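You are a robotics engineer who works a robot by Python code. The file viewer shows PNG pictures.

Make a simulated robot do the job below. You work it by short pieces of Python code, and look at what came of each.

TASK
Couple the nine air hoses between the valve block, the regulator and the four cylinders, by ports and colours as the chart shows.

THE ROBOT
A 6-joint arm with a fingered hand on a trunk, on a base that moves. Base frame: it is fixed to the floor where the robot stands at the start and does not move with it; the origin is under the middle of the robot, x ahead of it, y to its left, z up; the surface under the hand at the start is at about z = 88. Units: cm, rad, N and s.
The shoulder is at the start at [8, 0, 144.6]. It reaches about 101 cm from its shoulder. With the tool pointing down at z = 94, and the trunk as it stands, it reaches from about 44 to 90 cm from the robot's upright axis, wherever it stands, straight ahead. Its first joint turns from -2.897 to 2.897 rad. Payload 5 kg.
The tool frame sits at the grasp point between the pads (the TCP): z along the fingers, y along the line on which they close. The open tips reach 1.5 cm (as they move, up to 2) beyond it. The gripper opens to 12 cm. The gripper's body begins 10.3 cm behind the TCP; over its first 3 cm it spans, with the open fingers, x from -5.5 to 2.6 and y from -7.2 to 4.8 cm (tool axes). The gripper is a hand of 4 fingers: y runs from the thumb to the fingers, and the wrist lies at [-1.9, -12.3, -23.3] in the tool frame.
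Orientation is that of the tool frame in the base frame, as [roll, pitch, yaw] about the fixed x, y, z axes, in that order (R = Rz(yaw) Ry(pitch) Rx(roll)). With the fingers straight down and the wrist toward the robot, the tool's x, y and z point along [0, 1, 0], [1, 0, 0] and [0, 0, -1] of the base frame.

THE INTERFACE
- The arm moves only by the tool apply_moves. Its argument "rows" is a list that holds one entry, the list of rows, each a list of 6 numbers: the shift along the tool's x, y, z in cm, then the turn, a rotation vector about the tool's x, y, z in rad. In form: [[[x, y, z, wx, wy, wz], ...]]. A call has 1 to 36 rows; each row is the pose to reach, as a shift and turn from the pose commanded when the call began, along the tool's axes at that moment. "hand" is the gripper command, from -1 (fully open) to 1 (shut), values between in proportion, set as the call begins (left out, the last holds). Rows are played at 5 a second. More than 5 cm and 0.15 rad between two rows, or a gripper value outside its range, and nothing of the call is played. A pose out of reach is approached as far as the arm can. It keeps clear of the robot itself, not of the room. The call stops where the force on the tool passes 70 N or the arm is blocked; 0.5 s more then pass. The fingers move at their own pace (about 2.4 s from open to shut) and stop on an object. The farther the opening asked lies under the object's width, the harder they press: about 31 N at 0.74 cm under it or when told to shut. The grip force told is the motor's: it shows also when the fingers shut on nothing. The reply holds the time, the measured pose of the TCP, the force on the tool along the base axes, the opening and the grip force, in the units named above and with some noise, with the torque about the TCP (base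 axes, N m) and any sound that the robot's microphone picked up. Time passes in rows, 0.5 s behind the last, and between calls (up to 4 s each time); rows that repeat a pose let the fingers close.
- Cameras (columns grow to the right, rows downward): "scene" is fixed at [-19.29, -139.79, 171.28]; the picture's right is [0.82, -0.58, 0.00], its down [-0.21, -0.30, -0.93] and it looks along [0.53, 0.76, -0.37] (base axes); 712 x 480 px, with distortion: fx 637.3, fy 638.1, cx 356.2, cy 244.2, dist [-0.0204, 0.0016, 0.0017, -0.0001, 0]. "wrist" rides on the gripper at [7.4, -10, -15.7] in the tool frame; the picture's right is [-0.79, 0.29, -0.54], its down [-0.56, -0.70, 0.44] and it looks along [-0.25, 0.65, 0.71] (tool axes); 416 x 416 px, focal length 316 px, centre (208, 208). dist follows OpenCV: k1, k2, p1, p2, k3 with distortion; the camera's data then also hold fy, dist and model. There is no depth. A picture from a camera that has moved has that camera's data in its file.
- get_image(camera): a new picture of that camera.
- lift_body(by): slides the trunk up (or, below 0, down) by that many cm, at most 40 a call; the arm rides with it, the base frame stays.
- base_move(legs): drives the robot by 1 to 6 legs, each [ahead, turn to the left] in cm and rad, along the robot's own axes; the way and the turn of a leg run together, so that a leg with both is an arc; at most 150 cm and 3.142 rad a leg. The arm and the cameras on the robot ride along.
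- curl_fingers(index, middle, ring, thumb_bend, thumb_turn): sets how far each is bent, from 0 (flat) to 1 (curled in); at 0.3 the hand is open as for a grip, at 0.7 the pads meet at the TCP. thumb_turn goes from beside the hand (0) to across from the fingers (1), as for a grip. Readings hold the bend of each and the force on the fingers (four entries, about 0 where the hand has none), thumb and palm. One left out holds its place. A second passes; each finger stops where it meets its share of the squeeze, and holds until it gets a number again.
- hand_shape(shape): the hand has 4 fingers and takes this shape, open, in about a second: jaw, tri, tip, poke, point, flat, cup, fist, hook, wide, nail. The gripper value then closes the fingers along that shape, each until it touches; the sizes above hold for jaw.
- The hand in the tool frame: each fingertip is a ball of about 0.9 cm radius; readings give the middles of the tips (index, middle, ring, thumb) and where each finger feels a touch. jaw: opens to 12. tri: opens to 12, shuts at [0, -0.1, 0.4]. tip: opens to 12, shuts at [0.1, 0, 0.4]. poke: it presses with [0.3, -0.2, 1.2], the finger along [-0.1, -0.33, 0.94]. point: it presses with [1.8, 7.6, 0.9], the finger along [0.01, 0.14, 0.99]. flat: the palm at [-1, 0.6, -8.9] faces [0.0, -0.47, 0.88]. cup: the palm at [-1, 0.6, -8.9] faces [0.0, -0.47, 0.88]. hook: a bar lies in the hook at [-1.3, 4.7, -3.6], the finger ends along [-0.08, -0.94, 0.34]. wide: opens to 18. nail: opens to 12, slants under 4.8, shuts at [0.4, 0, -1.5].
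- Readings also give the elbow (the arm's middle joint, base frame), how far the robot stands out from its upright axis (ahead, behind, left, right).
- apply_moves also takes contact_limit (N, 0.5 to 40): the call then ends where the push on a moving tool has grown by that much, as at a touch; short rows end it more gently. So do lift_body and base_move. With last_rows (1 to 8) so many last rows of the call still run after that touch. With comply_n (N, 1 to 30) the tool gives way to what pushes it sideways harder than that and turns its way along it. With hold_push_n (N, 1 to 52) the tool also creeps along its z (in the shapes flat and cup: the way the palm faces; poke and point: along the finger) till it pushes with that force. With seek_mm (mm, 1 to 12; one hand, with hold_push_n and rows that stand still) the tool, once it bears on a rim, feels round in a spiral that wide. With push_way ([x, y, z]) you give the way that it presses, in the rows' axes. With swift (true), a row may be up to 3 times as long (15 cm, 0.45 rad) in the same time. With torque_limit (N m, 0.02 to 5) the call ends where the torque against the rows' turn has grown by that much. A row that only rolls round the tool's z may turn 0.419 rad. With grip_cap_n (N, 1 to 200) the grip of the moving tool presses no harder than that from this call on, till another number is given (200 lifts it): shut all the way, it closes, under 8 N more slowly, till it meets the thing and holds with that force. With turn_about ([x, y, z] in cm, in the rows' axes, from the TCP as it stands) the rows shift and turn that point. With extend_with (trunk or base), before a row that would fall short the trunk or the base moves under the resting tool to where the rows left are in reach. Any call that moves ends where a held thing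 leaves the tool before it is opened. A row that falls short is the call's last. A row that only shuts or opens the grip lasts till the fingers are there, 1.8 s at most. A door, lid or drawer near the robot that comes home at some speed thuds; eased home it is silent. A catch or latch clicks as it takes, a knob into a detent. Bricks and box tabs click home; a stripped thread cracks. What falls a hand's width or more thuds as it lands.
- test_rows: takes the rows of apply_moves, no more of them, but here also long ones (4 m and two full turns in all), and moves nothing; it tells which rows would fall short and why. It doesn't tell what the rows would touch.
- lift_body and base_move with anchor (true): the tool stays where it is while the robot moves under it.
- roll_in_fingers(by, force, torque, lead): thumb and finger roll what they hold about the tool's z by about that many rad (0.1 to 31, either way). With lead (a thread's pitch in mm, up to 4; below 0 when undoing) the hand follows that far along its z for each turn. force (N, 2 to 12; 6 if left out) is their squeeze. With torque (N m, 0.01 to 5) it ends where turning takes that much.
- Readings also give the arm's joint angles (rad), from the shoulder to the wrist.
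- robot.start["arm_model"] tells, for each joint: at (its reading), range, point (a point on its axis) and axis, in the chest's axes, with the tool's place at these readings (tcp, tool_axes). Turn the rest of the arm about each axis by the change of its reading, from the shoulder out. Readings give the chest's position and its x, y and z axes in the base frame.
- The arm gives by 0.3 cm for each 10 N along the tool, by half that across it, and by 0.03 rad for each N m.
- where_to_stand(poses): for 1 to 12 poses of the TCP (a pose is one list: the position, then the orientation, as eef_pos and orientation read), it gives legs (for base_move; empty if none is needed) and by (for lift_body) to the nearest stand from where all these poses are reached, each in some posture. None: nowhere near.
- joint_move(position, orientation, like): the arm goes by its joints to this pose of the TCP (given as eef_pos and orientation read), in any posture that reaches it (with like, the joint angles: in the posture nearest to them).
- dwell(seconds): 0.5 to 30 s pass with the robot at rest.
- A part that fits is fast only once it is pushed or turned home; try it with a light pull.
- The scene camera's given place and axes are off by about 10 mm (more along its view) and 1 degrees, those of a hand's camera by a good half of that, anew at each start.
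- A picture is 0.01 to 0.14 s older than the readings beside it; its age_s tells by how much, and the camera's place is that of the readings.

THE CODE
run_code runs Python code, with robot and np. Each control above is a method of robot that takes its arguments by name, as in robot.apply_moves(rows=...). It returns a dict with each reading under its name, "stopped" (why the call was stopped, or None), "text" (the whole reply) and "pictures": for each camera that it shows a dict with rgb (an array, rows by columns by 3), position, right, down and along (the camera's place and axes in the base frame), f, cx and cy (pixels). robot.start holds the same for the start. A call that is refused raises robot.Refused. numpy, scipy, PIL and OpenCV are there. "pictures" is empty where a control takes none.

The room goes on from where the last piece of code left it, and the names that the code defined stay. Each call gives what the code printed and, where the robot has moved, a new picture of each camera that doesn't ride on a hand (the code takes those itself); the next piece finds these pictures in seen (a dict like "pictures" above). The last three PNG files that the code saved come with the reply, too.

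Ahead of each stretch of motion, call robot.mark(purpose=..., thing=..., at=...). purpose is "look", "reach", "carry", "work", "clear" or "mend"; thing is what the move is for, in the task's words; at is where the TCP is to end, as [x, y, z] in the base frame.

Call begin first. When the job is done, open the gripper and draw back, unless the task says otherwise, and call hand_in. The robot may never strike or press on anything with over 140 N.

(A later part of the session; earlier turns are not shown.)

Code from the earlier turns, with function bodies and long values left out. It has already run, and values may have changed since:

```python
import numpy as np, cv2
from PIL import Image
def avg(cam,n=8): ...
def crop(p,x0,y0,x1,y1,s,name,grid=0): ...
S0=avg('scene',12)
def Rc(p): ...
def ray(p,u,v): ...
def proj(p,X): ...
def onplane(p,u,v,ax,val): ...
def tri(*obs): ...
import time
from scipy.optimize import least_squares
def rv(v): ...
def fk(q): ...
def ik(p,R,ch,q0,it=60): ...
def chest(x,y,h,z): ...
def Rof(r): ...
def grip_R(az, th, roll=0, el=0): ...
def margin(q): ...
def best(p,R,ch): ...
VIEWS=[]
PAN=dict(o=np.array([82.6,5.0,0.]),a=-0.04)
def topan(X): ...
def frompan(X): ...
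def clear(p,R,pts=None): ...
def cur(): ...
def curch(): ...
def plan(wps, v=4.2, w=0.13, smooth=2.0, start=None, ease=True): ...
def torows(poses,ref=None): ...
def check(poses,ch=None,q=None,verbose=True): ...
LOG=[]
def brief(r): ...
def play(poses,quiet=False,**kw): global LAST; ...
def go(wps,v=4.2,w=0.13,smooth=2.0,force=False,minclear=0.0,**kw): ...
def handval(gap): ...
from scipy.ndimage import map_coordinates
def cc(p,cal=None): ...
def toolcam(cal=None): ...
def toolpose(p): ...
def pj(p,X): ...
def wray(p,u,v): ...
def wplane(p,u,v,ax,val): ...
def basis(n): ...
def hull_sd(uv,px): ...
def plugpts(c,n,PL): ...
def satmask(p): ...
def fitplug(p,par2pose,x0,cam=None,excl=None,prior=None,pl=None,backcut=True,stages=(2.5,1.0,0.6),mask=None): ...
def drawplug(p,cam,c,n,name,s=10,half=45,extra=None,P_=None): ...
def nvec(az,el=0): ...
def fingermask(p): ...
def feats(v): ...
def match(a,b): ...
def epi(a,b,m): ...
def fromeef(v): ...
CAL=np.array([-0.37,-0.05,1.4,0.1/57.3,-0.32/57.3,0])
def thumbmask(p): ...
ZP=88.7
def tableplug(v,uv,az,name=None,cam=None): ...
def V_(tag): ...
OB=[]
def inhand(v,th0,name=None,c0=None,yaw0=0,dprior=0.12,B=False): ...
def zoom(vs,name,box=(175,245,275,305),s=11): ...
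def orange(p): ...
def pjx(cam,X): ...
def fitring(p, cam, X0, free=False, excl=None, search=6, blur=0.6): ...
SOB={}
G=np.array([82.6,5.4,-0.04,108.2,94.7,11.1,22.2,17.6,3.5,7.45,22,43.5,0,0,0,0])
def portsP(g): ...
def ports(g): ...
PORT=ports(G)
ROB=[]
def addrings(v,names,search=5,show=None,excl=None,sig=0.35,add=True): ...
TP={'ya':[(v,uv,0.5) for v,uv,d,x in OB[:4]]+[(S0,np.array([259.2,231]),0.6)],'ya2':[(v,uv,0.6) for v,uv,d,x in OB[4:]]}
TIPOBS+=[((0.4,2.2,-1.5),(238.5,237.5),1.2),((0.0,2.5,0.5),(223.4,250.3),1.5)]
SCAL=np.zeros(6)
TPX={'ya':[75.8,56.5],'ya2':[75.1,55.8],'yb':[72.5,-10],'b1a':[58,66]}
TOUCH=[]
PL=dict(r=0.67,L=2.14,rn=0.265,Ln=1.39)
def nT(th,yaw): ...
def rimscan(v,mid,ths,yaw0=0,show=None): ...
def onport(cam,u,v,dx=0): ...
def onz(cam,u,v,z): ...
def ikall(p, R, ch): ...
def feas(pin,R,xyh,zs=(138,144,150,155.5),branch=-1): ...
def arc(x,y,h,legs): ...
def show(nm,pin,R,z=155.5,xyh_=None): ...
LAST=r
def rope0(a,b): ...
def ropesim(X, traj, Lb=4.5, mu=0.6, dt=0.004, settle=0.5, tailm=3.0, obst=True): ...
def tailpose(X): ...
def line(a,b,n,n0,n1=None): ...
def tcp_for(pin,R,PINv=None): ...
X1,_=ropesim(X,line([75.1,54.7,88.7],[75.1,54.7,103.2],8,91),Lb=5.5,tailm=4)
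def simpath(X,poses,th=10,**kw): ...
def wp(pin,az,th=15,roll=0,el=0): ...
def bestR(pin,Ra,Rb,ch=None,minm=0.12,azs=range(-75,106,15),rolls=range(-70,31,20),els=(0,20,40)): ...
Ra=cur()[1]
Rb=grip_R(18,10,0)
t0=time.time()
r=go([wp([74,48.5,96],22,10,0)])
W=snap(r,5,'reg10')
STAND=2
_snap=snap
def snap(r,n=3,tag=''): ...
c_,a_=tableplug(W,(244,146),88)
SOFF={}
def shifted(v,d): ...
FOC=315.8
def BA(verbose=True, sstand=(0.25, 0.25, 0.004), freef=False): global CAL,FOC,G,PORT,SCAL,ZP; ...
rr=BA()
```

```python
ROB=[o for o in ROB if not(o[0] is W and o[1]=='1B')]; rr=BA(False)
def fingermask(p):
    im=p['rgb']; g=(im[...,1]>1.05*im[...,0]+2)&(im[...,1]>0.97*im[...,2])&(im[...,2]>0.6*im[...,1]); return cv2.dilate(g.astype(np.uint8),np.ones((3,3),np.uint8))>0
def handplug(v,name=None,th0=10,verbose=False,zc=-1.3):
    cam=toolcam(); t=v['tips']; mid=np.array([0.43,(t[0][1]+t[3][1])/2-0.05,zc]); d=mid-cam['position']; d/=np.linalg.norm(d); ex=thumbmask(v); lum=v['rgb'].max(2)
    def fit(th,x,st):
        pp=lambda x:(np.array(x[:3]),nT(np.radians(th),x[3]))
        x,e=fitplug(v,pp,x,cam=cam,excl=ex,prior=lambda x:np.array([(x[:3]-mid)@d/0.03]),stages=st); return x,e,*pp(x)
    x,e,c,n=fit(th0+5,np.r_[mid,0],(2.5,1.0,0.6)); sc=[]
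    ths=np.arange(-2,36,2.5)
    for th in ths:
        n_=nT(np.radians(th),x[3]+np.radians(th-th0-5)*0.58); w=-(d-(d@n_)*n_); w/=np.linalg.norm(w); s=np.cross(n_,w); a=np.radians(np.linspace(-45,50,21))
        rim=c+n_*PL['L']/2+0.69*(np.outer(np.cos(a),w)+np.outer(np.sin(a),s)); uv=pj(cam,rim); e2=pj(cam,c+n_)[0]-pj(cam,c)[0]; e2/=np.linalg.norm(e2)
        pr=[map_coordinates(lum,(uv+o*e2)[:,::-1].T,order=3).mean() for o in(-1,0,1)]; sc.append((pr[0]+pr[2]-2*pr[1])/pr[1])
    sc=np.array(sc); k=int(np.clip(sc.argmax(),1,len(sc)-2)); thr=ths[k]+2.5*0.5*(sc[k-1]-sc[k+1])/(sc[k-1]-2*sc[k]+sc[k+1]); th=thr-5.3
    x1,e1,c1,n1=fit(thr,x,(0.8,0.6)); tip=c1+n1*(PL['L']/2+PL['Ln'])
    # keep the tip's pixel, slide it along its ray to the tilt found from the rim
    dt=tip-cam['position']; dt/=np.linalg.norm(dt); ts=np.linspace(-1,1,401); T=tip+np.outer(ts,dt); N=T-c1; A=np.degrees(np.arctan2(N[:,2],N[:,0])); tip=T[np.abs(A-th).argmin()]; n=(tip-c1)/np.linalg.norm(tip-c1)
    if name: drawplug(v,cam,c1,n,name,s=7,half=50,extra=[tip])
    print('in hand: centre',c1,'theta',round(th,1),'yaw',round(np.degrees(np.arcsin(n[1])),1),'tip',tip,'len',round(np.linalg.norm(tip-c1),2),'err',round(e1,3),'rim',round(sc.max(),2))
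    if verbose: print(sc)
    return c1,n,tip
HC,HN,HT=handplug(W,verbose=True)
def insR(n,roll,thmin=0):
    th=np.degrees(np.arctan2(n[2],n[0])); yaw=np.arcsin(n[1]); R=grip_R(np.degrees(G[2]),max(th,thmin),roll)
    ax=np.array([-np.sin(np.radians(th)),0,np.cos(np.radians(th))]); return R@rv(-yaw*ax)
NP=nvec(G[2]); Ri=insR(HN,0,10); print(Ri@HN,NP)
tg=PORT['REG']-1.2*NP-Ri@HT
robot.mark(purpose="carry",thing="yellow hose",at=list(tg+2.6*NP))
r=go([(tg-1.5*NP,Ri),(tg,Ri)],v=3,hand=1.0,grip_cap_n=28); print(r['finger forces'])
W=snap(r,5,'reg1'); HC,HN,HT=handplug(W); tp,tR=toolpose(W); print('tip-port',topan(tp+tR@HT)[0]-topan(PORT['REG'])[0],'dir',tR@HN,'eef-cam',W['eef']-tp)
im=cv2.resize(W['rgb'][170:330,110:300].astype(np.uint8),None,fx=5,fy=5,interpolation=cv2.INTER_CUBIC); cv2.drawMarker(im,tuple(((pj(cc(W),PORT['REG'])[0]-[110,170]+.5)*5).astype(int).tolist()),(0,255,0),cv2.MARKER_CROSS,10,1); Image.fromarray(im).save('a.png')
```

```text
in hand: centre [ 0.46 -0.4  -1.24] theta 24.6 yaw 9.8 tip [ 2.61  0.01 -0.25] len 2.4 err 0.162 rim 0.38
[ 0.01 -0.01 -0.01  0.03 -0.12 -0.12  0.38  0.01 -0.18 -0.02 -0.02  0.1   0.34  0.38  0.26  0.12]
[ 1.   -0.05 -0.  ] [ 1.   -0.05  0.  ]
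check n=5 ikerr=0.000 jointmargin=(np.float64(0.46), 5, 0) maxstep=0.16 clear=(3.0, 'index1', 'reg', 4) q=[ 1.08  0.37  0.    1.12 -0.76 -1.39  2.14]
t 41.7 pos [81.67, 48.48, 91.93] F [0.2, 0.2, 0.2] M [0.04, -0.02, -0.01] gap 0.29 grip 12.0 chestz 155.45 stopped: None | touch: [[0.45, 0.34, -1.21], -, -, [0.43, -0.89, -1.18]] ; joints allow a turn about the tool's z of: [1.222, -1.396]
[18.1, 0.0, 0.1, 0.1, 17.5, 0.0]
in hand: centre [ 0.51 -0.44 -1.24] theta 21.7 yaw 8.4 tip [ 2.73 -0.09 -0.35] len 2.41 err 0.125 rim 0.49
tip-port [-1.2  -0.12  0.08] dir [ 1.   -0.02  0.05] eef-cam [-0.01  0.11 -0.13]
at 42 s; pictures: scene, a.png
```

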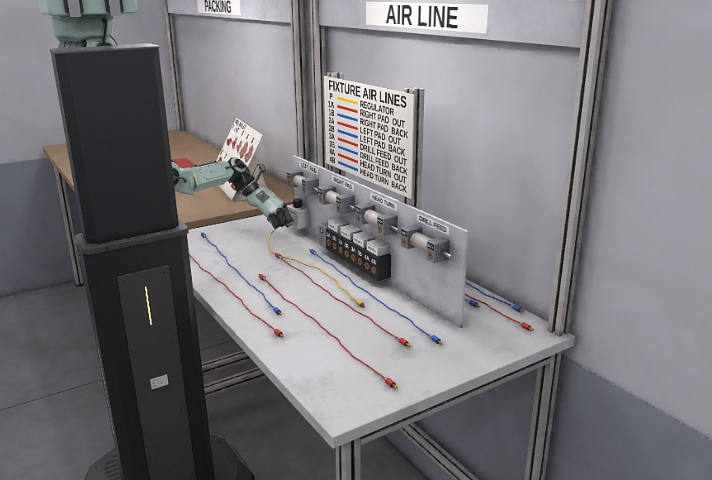

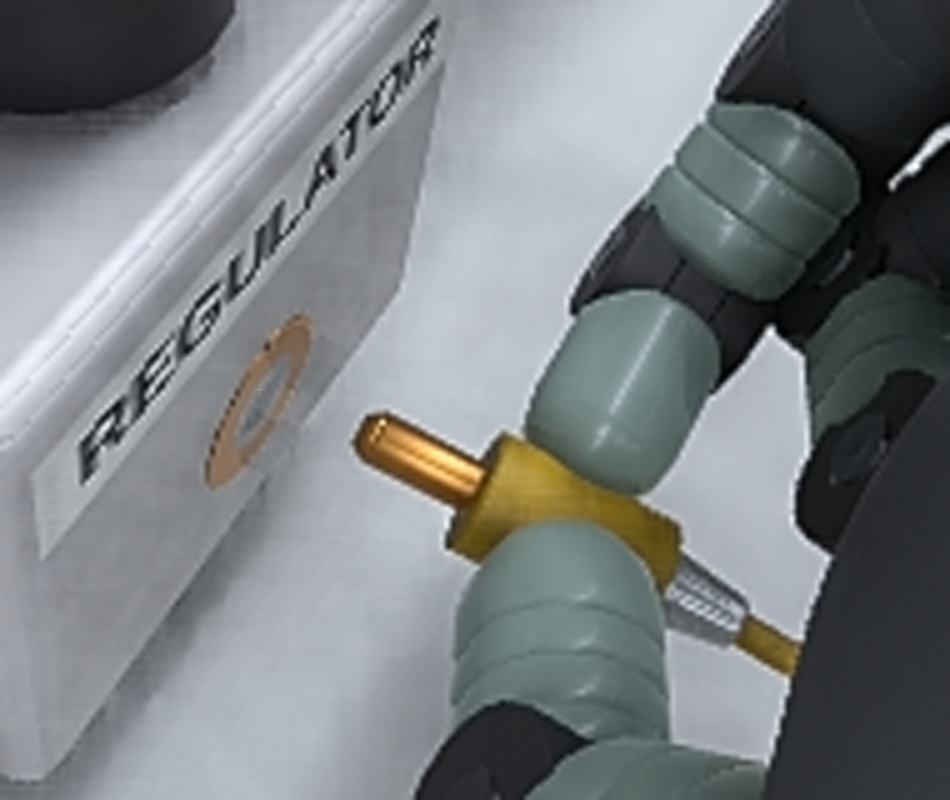

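```python
RIMB=3.0
def handplug(v,name=None,th0=10,verbose=False,zc=-1.28,rng=(-2,24)):
    cam=toolcam(); t=v['tips']; mid=np.array([0.45,(t[0][1]+t[3][1])/2-0.08,zc]); d=mid-cam['position']; d/=np.linalg.norm(d); ex=thumbmask(v); lum=v['rgb'].max(2); sm=satmask(v)
    def fit(th,x,st):
        pp=lambda x:(np.array(x[:3]),nT(np.radians(th),x[3]))
        x,e=fitplug(v,pp,x,cam=cam,excl=ex,prior=lambda x:np.array([(x[:3]-mid)@d/0.03]),stages=st); return x,e,*pp(x)
    x,e,c,n=fit(th0+4,np.r_[mid,0],(2.5,1.0,0.6)); sc=[]; ths=np.arange(rng[0],rng[1],1.5)
    for th in ths:
        n_=nT(np.radians(th),x[3]+np.radians(th-th0-4)*0.58); w=-(d-(d@n_)*n_); w/=np.linalg.norm(w); s=np.cross(n_,w); a=np.radians(np.linspace(-45,50,21))
        rim=c+n_*PL['L']/2+0.69*(np.outer(np.cos(a),w)+np.outer(np.sin(a),s)); uv=pj(cam,rim); e2=pj(cam,c+n_)[0]-pj(cam,c)[0]; e2/=np.linalg.norm(e2)
        pr=[map_coordinates(lum,(uv+o*e2)[:,::-1].T,order=3).mean() for o in(-1,0,1)]; sc.append((pr[0]+pr[2]-2*pr[1])/pr[1])
    sc=np.array(sc); pk=[i for i in range(1,len(sc)-1) if sc[i]>=sc[i-1] and sc[i]>=sc[i+1] and sc[i]>0.45*sc[1:-1].max()]; k=pk[0] if pk else int(np.clip(sc.argmax(),1,len(sc)-2))
    thr=ths[k]+1.5*0.5*np.clip((sc[k-1]-sc[k+1])/(sc[k-1]-2*sc[k]+sc[k+1]),-1,1); th=thr-RIMB
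    x1,e1,c1,n1=fit(thr,x,(0.8,0.6)); tip=c1+n1*(PL['L']/2+PL['Ln'])
    dt=tip-cam['position']; dt/=np.linalg.norm(dt); ts=np.linspace(-1,1,401); T=tip+np.outer(ts,dt); N=T-c1; A=np.degrees(np.arctan2(N[:,2],N[:,0])); tip=T[np.abs(A-th).argmin()]; n=(tip-c1)/np.linalg.norm(tip-c1)
    if name: drawplug(v,cam,c1,n,name,s=7,half=50,extra=[tip])
    print('in hand: centre',c1,'theta',round(th,1),'yaw',round(np.degrees(np.arcsin(n[1])),1),'tip',tip,'len',round(np.linalg.norm(tip-c1),2),'err',round(e1,3),'rim',round(sc[k],2))
    if verbose: print(sc)
    return c1,n,tip
handplug(V_('reg10'),verbose=True); HC,HN,HT=handplug(W,'a.png',verbose=True)
ex=np.zeros((416,416),bool); ex[245:,178:]=True; addrings(W,['REG'],search=3,excl=ex); rr=BA(); print(rr['ring'].reshape(-1,2).T[:,-6:],PORT['REG'])
S=avg('scene',8); crop(S,255,195,310,250,14,'b.png',10); tp,tR=toolpose(W); print(proj(cc(S0,SCAL),np.array([tp+tR@HT,tp+tR@HC,tp+tR@(HC-3*HN)])))
```

```text
in hand: centre [ 0.45 -0.41 -1.25] theta 10.5 yaw 1.5 tip [ 2.87 -0.34 -0.8 ] len 2.47 err 0.142 rim 0.36
[ 0.01 -0.01 -0.01 -0.01 -0.    0.02 -0.   -0.15 -0.2   0.05  0.36  0.29 -0.03 -0.19 -0.13 -0.04 -0.01 -0.02]
in hand: centre [ 0.49 -0.45 -1.25] theta 15.5 yaw 4.7 tip [ 2.85 -0.25 -0.59] len 2.46 err 0.132 rim 0.41
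[-0.02 -0.    0.    0.01  0.    0.01  0.01 -0.06 -0.16 -0.17 -0.13 -0.03  0.17  0.38  0.41  0.26  0.15  0.2 ]
REG [161.74 249.59] d [0.28 2.27] amp [0.69] e 0.083 1.0
CAL [-0.46 -0.13  1.9  -0.12 -0.11 -0.21] +- [0.09 0.08 0.17 0.19 0.21 0.17] f 315.8 cost 26.3 
G [ 83.25   5.13  -0.04 107.14  93.46  11.18  22.45  17.84   3.57   7.47  22.3   43.84   0.03   0.01  -0.    -0.01] yaw -2.44 
 +- [0.13 0.14 0.   0.12 0.12 0.06 0.08 0.07 0.04 0.02 0.11 0.14 0.05 0.07 0.06 0.05] ZP 88.74 stands [[0.05, -0.04, 0.09], [-0.02, -0.22, 0.03]]
{'ring': 0.53, 'scene': 0.55, 'tp': 1.07, 'tip': 0.71, 'prior': 0.72, 'stand': 0.41}
[[ 0.12  0.25 -0.96  0.06  0.11  0.14]
 [-0.62  0.54  1.41 -0.    0.73 -1.94]] [85.13 48.92 93.46]
[[288.7  219.22]
 [282.89 221.72]
 [275.72 224.81]]
at 42 s; pictures: a.png, b.png
```

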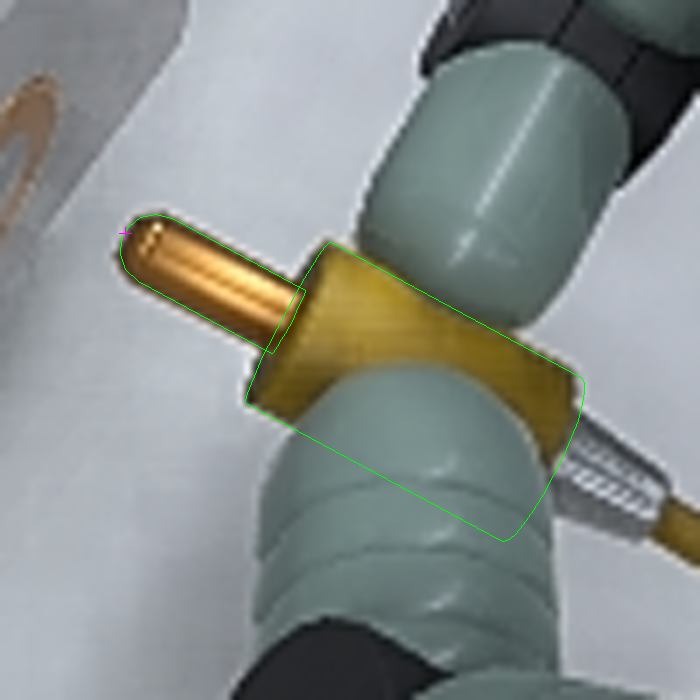

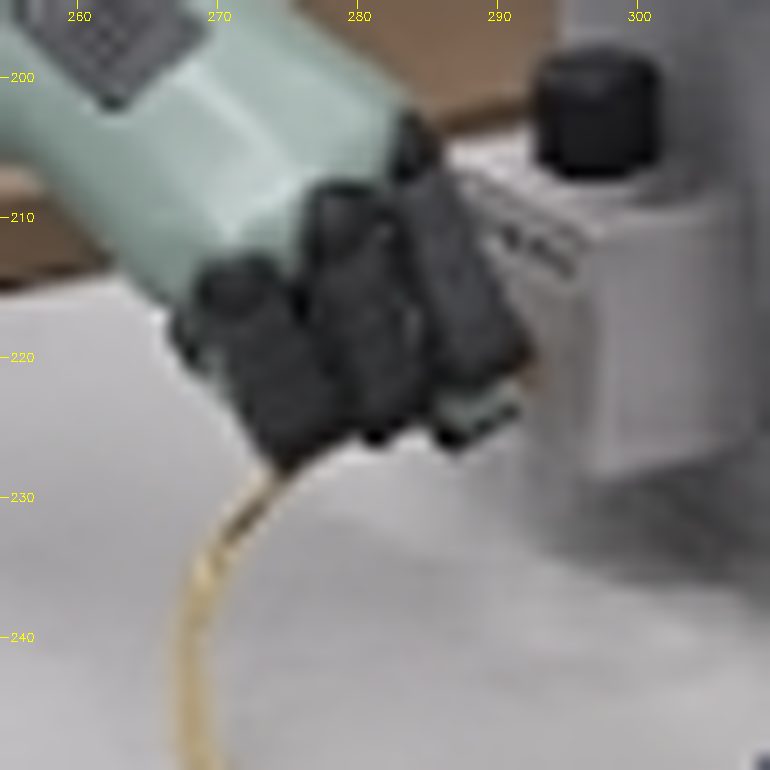

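```python
def withtheta(c,tip,th):
    dt=tip-toolcam()['position']; dt/=np.linalg.norm(dt); T=tip+np.outer(np.linspace(-1,1,401),dt); N=T-c; A=np.degrees(np.arctan2(N[:,2],N[:,0])); t=T[np.abs(A-th).argmin()]; return (t-c)/np.linalg.norm(t-c),t
HN,HT=withtheta(HC,HT,12); NP=nvec(G[2]); Ri=insR(HN,0,10); print(HN,HT)
def camnow():
    p=robot.get_image(camera='wrist')['pictures']['wrist']; return toolpose(p)
def tipstate(k):
    tp,tR=camnow(); d=topan(tp+tR@HT)[0]-topan(PORT[k])[0]; print(k,'tip-port (in, left, up)',d,'dir',rv([0,0,-G[2]])@tR@HN); return d
def playc(poses,**kw):
    # rows measured from the pose that the hand camera gives
    global LAST
    r=robot.apply_moves(rows=[torows(poses,camnow())],**kw); LAST=r; LOG.append({a:b for a,b in r.items() if a!='pictures'}); brief(r); return r
ps=plan([(PORT['REG']-0.5*NP-Ri@HT,Ri)],w=0.12,start=camnow()); check(ps); r=playc(ps); d=tipstate('REG')
robot.mark(purpose="work",thing="yellow hose",at=list(PORT['REG']+1.4*NP-Ri@HT))
ps=[(PORT['REG']+s*NP-Ri@HT,Ri) for s in np.arange(-0.3,1.5,0.2)]; check(ps)
r=playc(ps,contact_limit=3); d=tipstate('REG'); print(r['finger forces'])
W=snap(r,5,'reg0'); crop(W,130,190,300,330,6,'a.png',10)
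```

```text
[0.98 0.05 0.21] [ 2.89 -0.34 -0.74]
check n=4 ikerr=0.000 jointmargin=(np.float64(0.46), 5, 3) maxstep=0.10 clear=(2.4, 'index1', 'reg', 3) q=[ 1.1   0.57  0.    0.85 -0.67 -1.55  2.12]
t 43.0 pos [81.99, 48.81, 92.25] F [-0.5, 0.5, -0.5] M [-0.04, -0.01, -0.01] gap 0.29 grip 12.0 chestz 155.44 stopped: None | touch: [[0.36, 0.4, -1.12], -, -, [0.36, -0.89, -1.17]] ; joints allow a turn about the tool's z of: [0.349, -3.665]
REG tip-port (in, left, up) [-0.51  0.08  0.02] dir [ 1. -0.  0.]
check n=9 ikerr=0.000 jointmargin=(np.float64(0.46), 5, 0) maxstep=0.02 clear=(0.6, 'thumb1', 'reg', 8) q=[ 1.12  0.64  0.    0.73 -0.67 -1.5   2.14]
t 44.4 pos [82.58, 48.58, 92.07] F [-1.1, -1.6, 0.1] M [0.0, 0.02, -0.02] gap 0.29 grip 18.3 chestz 155.45 stopped: stopped in row 5: the force on the tool changed by as much as was asked; the commanded pose now lies on the row's line, as far along as the tool got | touch: [[0.86, 0.3, -1.05], -, -, [0.87, -0.87, -0.88]] ; joints allow a turn about the tool's z of: [0.349, -3.665] ; stopped in row 5: the force on the tool changed by as much as was asked; the commanded pose now lies on the row's line, as far along as the tool got
REG tip-port (in, left, up) [ 0.14 -0.11  0.04] dir [ 1.    0.01 -0.  ]
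[18.3, 0.0, 0.0, 0.0, 17.2, 0.0]
at 44 s; pictures: scene, a.png
```

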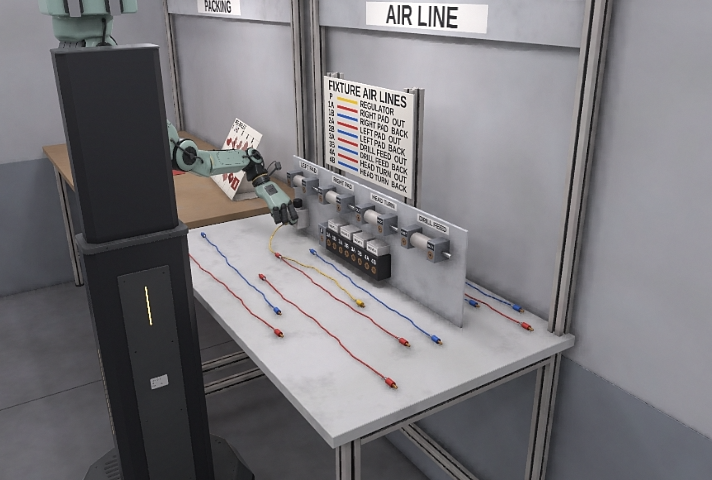

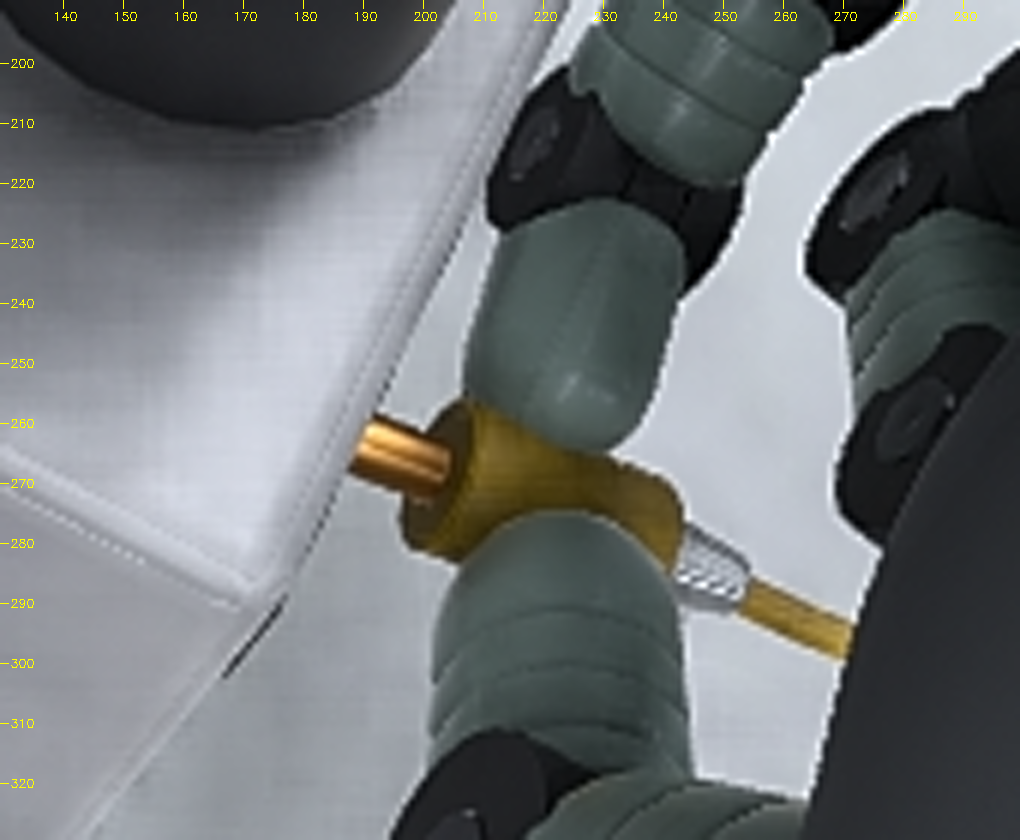

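```python
for l in LOG[-4:]: print(l['fingertips'],l['bend'],l['finger_force'],l['finger forces'])
ex=thumbmask(W); ex[:, :189]=True
cam=toolcam(); mid=np.array([0.85,-0.35,-1.05]); d=mid-cam['position']; d/=np.linalg.norm(d)
pp=lambda x:(np.array(x[:3]),nT(x[3],x[4]))
for t0 in(-5,-20):
    x,e=fitplug(W,pp,[*mid,np.radians(t0),np.radians(-15)],cam=cam,excl=ex,prior=lambda x:np.array([(x[:3]-mid)@d/0.03])); print(x[:3],np.degrees(x[3:]),e)
c,n=pp(x); tp,tR=toolpose(W); drawplug(W,cam,c,n,'a.png',s=8,half=50,extra=[tR.T@(PORT['REG']-tp)]); print(topan(tp+tR@(c+2.47*n))[0]-topan(PORT['REG'])[0],tR@n)
S=avg('scene',8); crop(S,255,180,310,250,12,'b.png',10)
```

```text
[[0.45, 0.98, -1.43], [-0.99, -0.21, -6.86], [-3.3, -0.51, -7.8], [0.46, -1.56, -1.73]] [0.75, 1.0, 1.0, 0.48, 1.0] 8.2 [9.0, 0.0, 0.0, 0.1, 8.8, 0.0]
[[0.49, 0.89, -1.45], [-1.17, -0.24, -7.02], [-3.35, -0.5, -7.87], [0.42, -1.62, -1.63]] [0.75, 1.0, 1.0, 0.48, 1.0] 12.0 [18.1, 0.0, 0.1, 0.1, 17.5, 0.0]
[[0.5, 1.02, -1.44], [-1.17, -0.24, -7.02], [-3.32, -0.54, -7.72], [0.42, -1.62, -1.63]] [0.75, 1.0, 1.0, 0.48, 1.0] 12.0 [13.1, 0.0, 0.0, 0.0, 12.6, 0.0]
[[0.98, 0.9, -1.44], [-1.17, -0.24, -7.02], [-3.32, -0.54, -7.72], [0.33, -1.56, -1.68]] [0.75, 1.0, 1.0, 0.48, 1.0] 18.3 [18.3, 0.0, 0.0, 0.0, 17.2, 0.0]
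[ 0.58 -0.37 -1.17] [-21.17 -20.89] 0.12813405988670928
[ 0.58 -0.37 -1.17] [-21.17 -20.89] 0.12813405954002133
[-0.33  0.78  1.25] [0.78 0.36 0.51]
at 44 s; pictures: a.png, b.png
```

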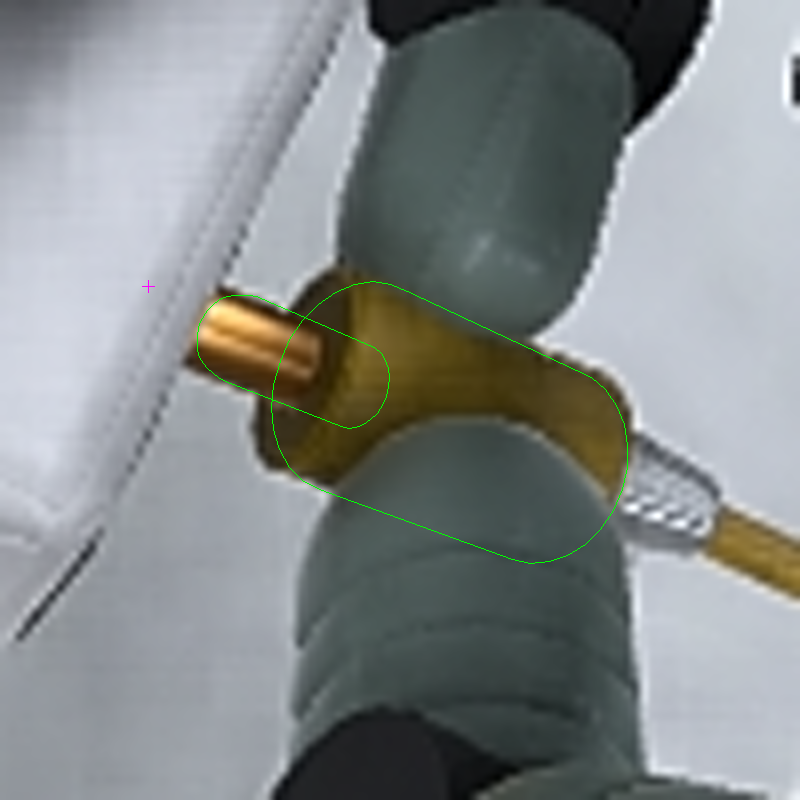

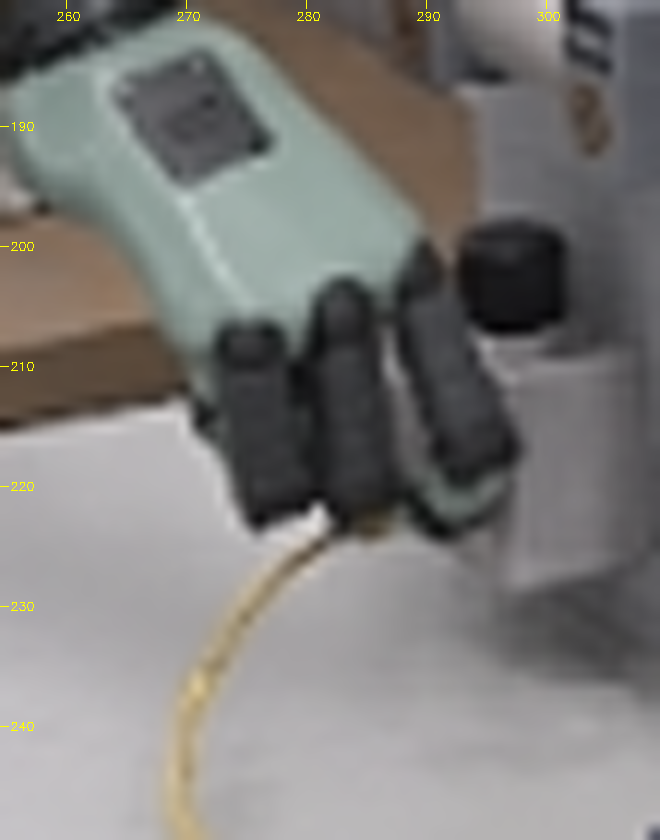

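```python
robot.mark(purpose="mend",thing="yellow hose",at=[81.5,48.6,92.1])
p,R=cur()
r=play([(p-s*NP,R) for s in(0.4,0.9,1.3,1.5)],hand=1.0,grip_cap_n=16); print(r['finger forces'],r['fingertips'])
W=snap(r,6,'reg2'); crop(W,130,190,300,330,6,'a.png',10); HC,HN,HT=handplug(W,'b.png',th0=3,verbose=True,rng=(-14,22))
```

```text
t 45.7 pos [81.13, 48.79, 92.2] F [-0.8, 0.7, -0.1] M [-0.03, -0.02, -0.02] gap 0.36 grip 7.5 chestz 155.45 stopped: None | touch: [[0.55, 0.33, -1.16], -, -, [0.29, -0.88, -1.2]] ; joints allow a turn about the tool's z of: [0.524, -3.84]
[8.4, 0.1, 0.0, 0.1, 7.7, 0.1] [[0.46, 0.97, -1.43], [-1.17, -0.24, -7.02], [-3.32, -0.54, -7.72], [0.47, -1.59, -1.55]]
in hand: centre [ 0.52 -0.49 -1.17] theta 10.8 yaw 5.1 tip [ 2.93 -0.27 -0.71] len 2.46 err 0.154 rim 0.36
[-0.    0.04 -0.06 -0.13  0.08  0.14  0.03  0.    0.02  0.01 -0.01 -0.03 -0.   -0.04 -0.17 -0.23 -0.1   0.17  0.35  0.36  0.26  0.12 -0.02 -0.09]
at 46 s; pictures: scene, a.png, b.png
```

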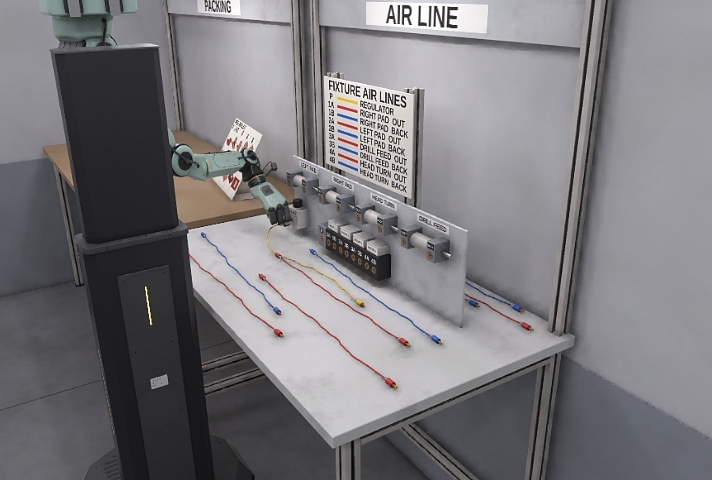

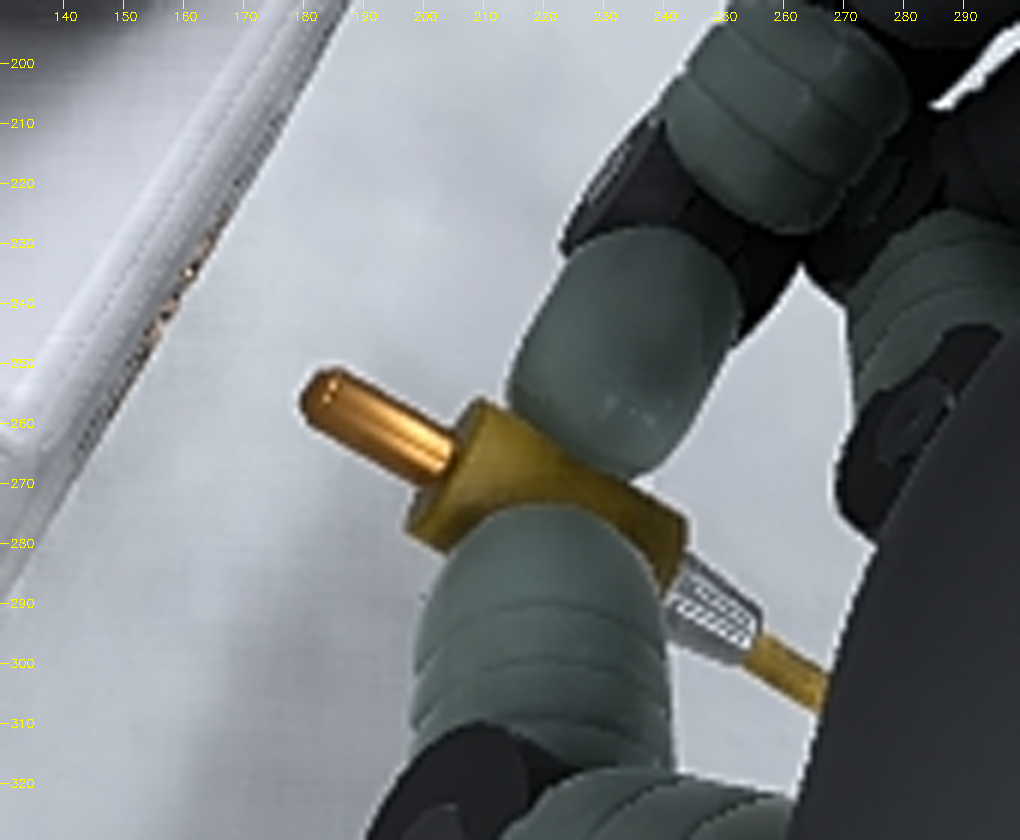

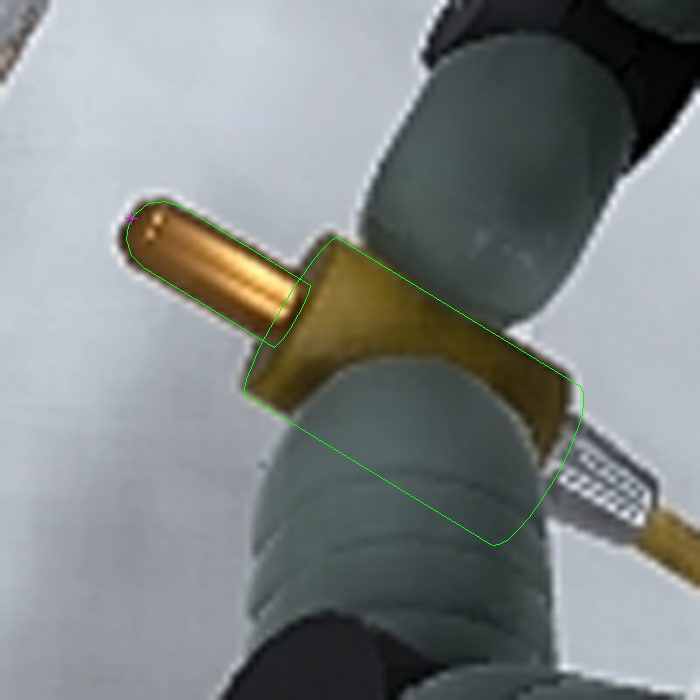

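```python
def rect(v,cam,c,n,s=110,w=(-2.2,2.9),h=1.1,gam=0.6):
    # picture resampled along the plug's axis, nipple to the right
    d=c-cam['position']; d/=np.linalg.norm(d); e1=n-(n@d)*d; e1/=np.linalg.norm(e1); e2=np.cross(d,e1)
    A,B=np.meshgrid(np.arange(w[0],w[1],1/s),np.arange(-h,h,1/s)); uv=pj(cam,c+A.reshape(-1,1)*e1+B.reshape(-1,1)*e2)
    im=np.stack([map_coordinates(v['rgb'][...,k],uv[:,::-1].T,order=3).reshape(A.shape) for k in range(3)],-1)
    return (np.clip(im/np.percentile(im,97),0,1)**gam*255).astype(np.uint8)
W8=avg('wrist',16); W8['tips']=W['tips']
v=V_('nail2'); tp,tR=toolpose(v); c_=tR.T@(wplane(cc(v),*OB[-1][1],2,ZP)-tp); n_=tR.T@nvec(np.radians(91.6))
v1=V_('nail1'); tp1,tR1=toolpose(v1); c1_=tR1.T@(wplane(cc(v1),*OB[-2][1],2,ZP)-tp1); n1_=tR1.T@nvec(np.radians(91.0))
ims=[rect(v,toolcam(),c_,n_,s=150),rect(V_('nail5'),toolcam(),np.array([0.42,-0.37,-1.28]),nT(0.17,-0.08),s=150),rect(V_('reg10'),toolcam(),np.array([0.45,-0.41,-1.25]),nT(0.18,0.026),s=150),rect(V_('reg1'),toolcam(),np.array([0.49,-0.45,-1.25]),nT(0.21,0.05),s=150),rect(V_('reg0'),toolcam(),np.array([0.7,-0.4,-1.15]),nT(0.05,-0.12),s=150),rect(W8,toolcam(),HC,HN,s=150)]
Image.fromarray(np.vstack([np.hstack(ims[i:i+2]) for i in(0,2,4)])).save('a.png')
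```

```text
at 46 s; pictures: a.png
```

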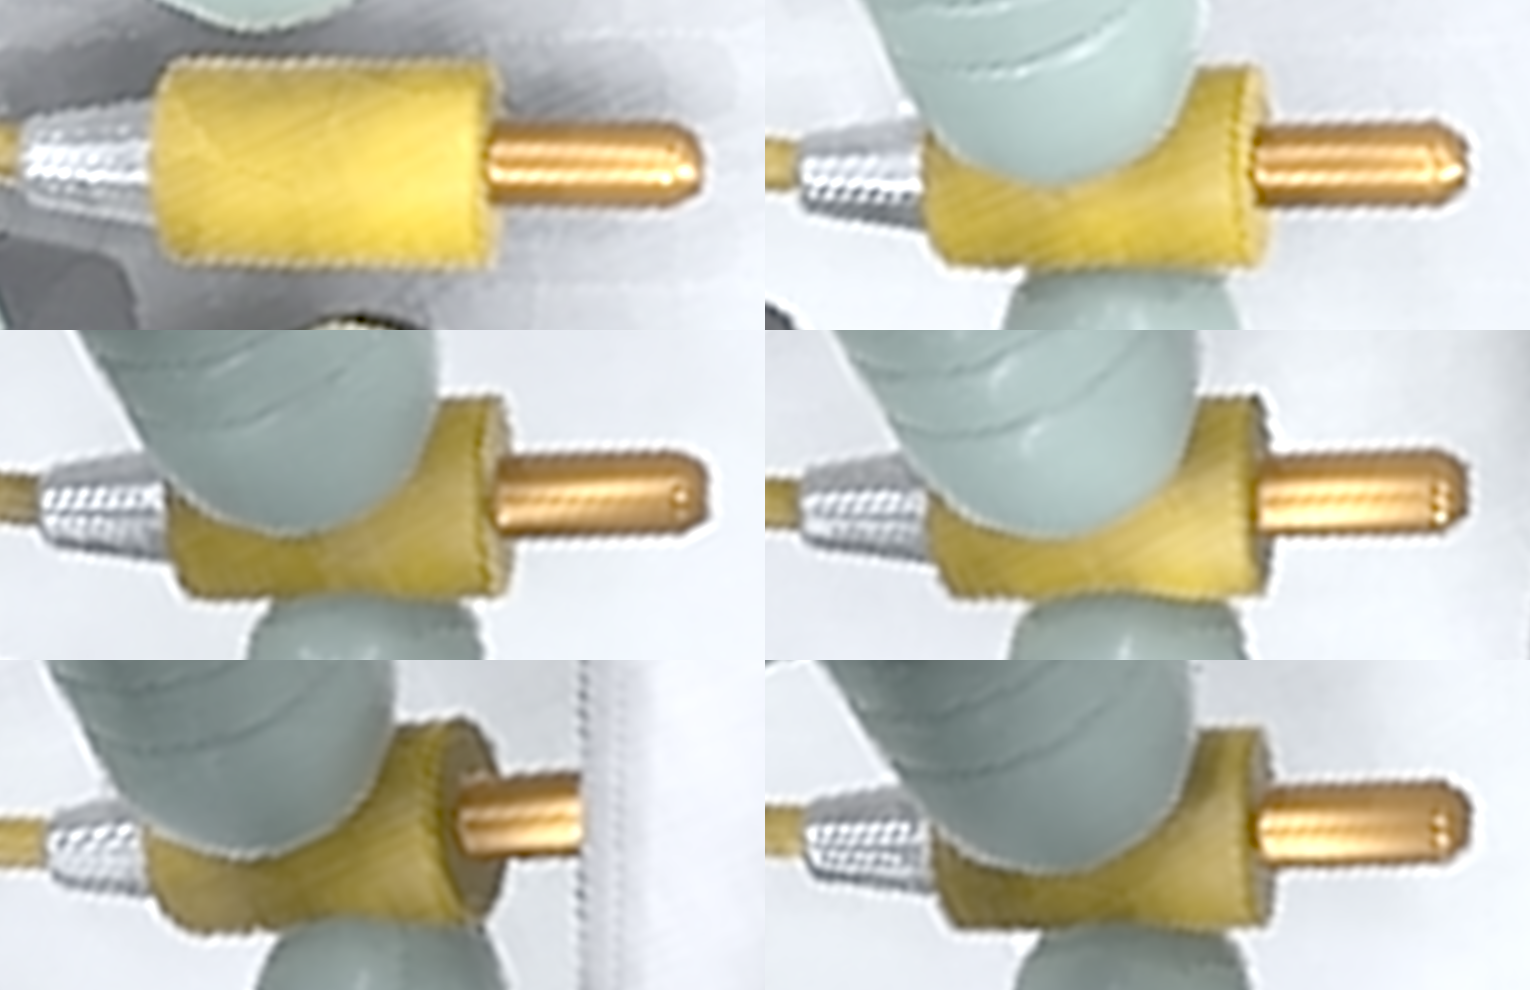

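```python
HN,HT=withtheta(HC,HT,8.5); Ri=insR(HN,0,10); print(HN,HT)
robot.mark(purpose="work",thing="yellow hose",at=list(PORT['REG']+1.4*NP-Ri@HT))
ps=[(PORT['REG']+s*NP-Ri@HT,Ri) for s in[-1.0,-0.7,-0.45]+list(np.arange(-0.25,1.5,0.17))]; check(ps)
r=playc(ps,contact_limit=3); d=tipstate('REG'); print(r['finger forces'],r['fingertips'])
W=snap(r,5,'reg00'); crop(W,130,190,300,330,6,'a.png',10)
```

```text
[0.99 0.06 0.15] [ 2.96 -0.33 -0.81]
check n=14 ikerr=0.000 jointmargin=(np.float64(0.44), 5, 0) maxstep=0.03 clear=(0.4, 'thumb0', 'reg', 13) q=[ 1.12  0.66  0.    0.69 -0.66 -1.5   2.11]
t 48.0 pos [82.53, 48.61, 92.02] F [-1.8, 0.2, -1.2] M [0.0, -0.03, -0.03] gap 0.33 grip 9.8 chestz 155.44 stopped: stopped in row 9: the force on the tool changed by as much as was asked; the commanded pose now lies on the row's line, as far along as the tool got | touch: [[0.59, 0.34, -1.07], -, -, [0.47, -0.92, -1.14]] ; joints allow a turn about the tool's z of: [0.349, -3.491] ; stopped in row 9: the force on the tool changed by as much as was asked; the commanded pose now lies on the row's line, as far along as the tool got
REG tip-port (in, left, up) [ 0.09 -0.13 -0.18] dir [ 1.   -0.    0.02]
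[9.9, 0.0, 0.1, 0.1, 9.0, 0.0] [[0.6, 1.05, -1.36], [-1.17, -0.24, -7.02], [-3.32, -0.54, -7.72], [0.41, -1.64, -1.62]]
at 48 s; pictures: scene, a.png
```

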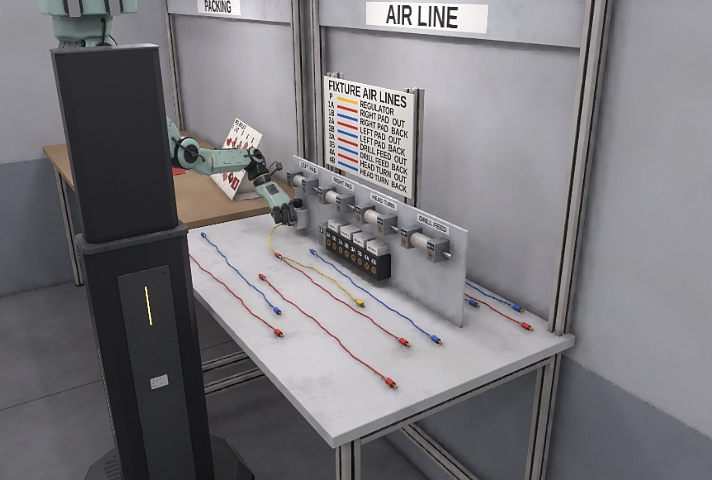

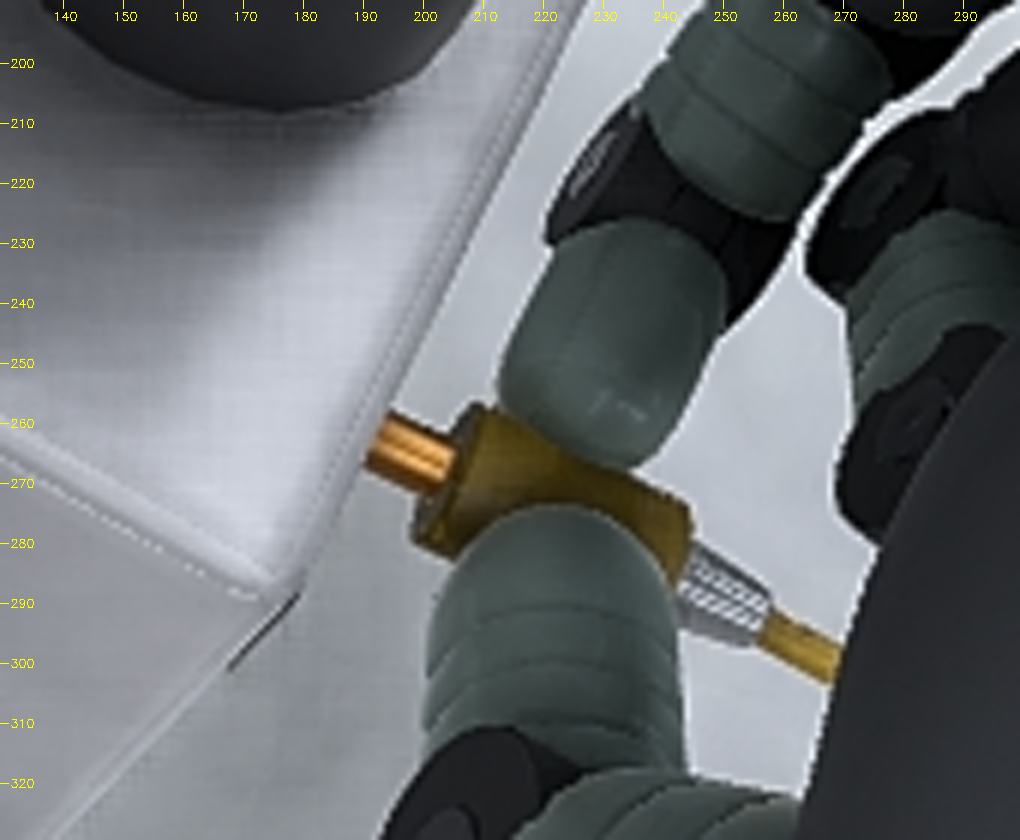

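```python
ps=[(PORT['REG']+s*NP-Ri@HT+[0,0.05,0.05],Ri) for s in[0.1,0.1]+list(np.arange(0.3,1.75,0.2))]
r=playc(ps,contact_limit=7); d=tipstate('REG'); print(r['finger forces'],r['fingertips'])
W=snap(r,5,'reg01'); crop(W,130,190,300,330,6,'a.png',10)
```

```text
t 49.9 pos [83.07, 48.93, 92.4] F [-0.2, 0.8, 0.6] M [0.01, -0.07, 0.05] gap 0.41 grip 14.5 chestz 155.46 stopped: stopped in row 7: the force on the tool changed by as much as was asked; the commanded pose now lies on the row's line, as far along as the tool got | touch: [[0.26, 0.46, -1.04], -, -, [0.29, -0.94, -1.01]] ; joints allow a turn about the tool's z of: [0.175, -3.491] ; stopped in row 7: the force on the tool changed by as much as was asked; the commanded pose now lies on the row's line, as far along as the tool got
REG tip-port (in, left, up) [0.41 0.13 0.26] dir [ 1.   -0.    0.03]
[14.3, 0.1, 0.0, 0.0, 13.7, 0.1] [[0.49, 1.04, -1.38], [-1.17, -0.24, -7.02], [-3.32, -0.54, -7.72], [0.29, -1.43, -1.69]]
at 50 s; pictures: scene, a.png
```

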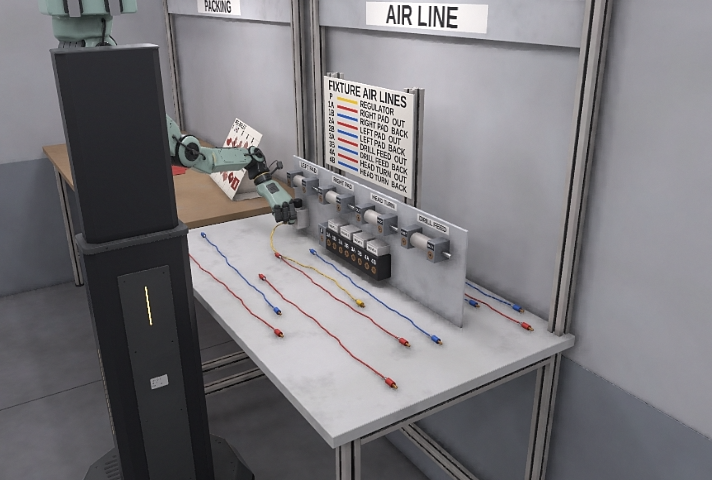

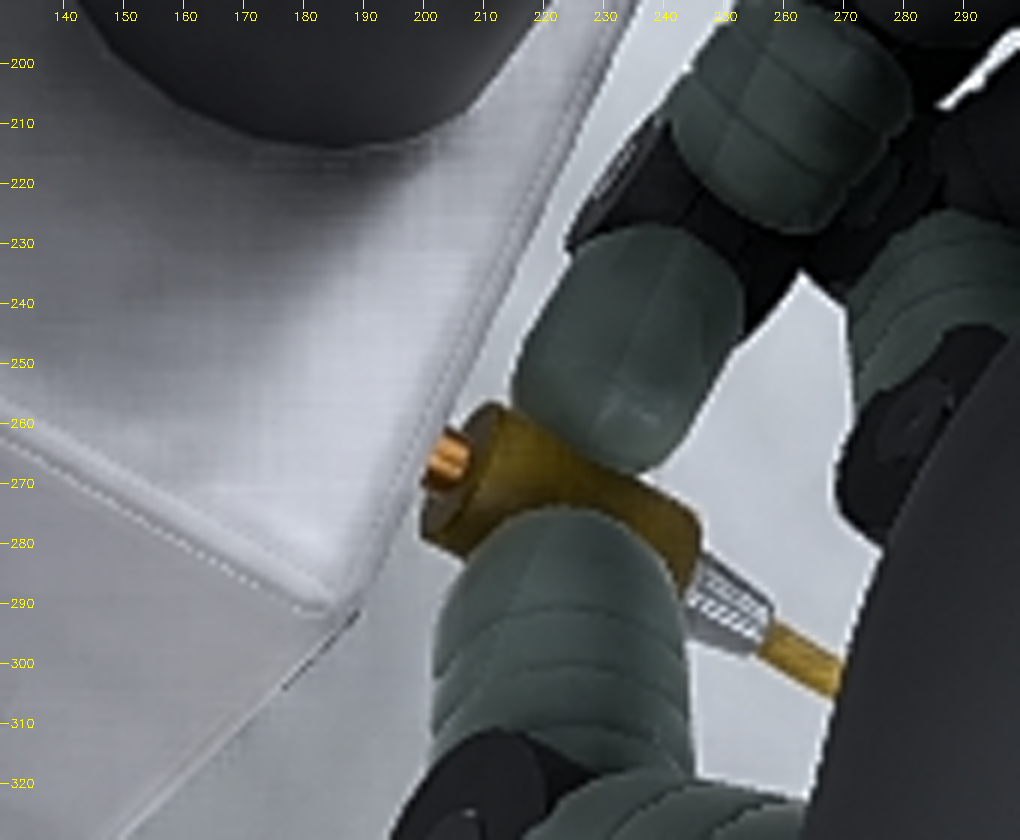

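```python
p,R=cur(); way=(R.T@NP).tolist()
r=robot.apply_moves(rows=[[[0,0,0,0,0,0]]*4],hold_push_n=14,seek_mm=4,push_way=way); LAST=r; brief(r); d=tipstate('REG'); print(r['finger forces'],r['fingertips'])
W=snap(r,5,'reg02'); crop(W,130,190,300,330,6,'a.png',10)
```

```text
t 56.9 pos [83.68, 48.82, 92.44] F [-3.6, 1.7, 0.9] M [0.01, -0.01, -0.01] gap 0.31 grip 15.8 chestz 155.46 stopped: stopped in row 4: it sank and bears again, or is held from two sides; the commanded pose is now the measured one | mean force: [-7.61, 1.21, 1.05] ; touch: [[0.27, 0.36, -1.02], -, -, [0.32, -0.9, -1.0]] ; joints allow a turn about the tool's z of: [0.349, -3.665] ; the tool went since the first touch: [0.67, 0.1, 0.15] ; stopped in row 4: it sank and bears again, or is held from two sides; the commanded pose is now the measured one
REG tip-port (in, left, up) [1.05 0.28 0.53] dir [0.99 0.   0.11]
[15.4, 0.0, 0.0, 0.0, 16.6, 0.0] [[0.47, 0.97, -1.26], [-1.17, -0.24, -7.02], [-3.32, -0.54, -7.72], [0.38, -1.61, -1.57]]
at 57 s; pictures: scene, a.png
```

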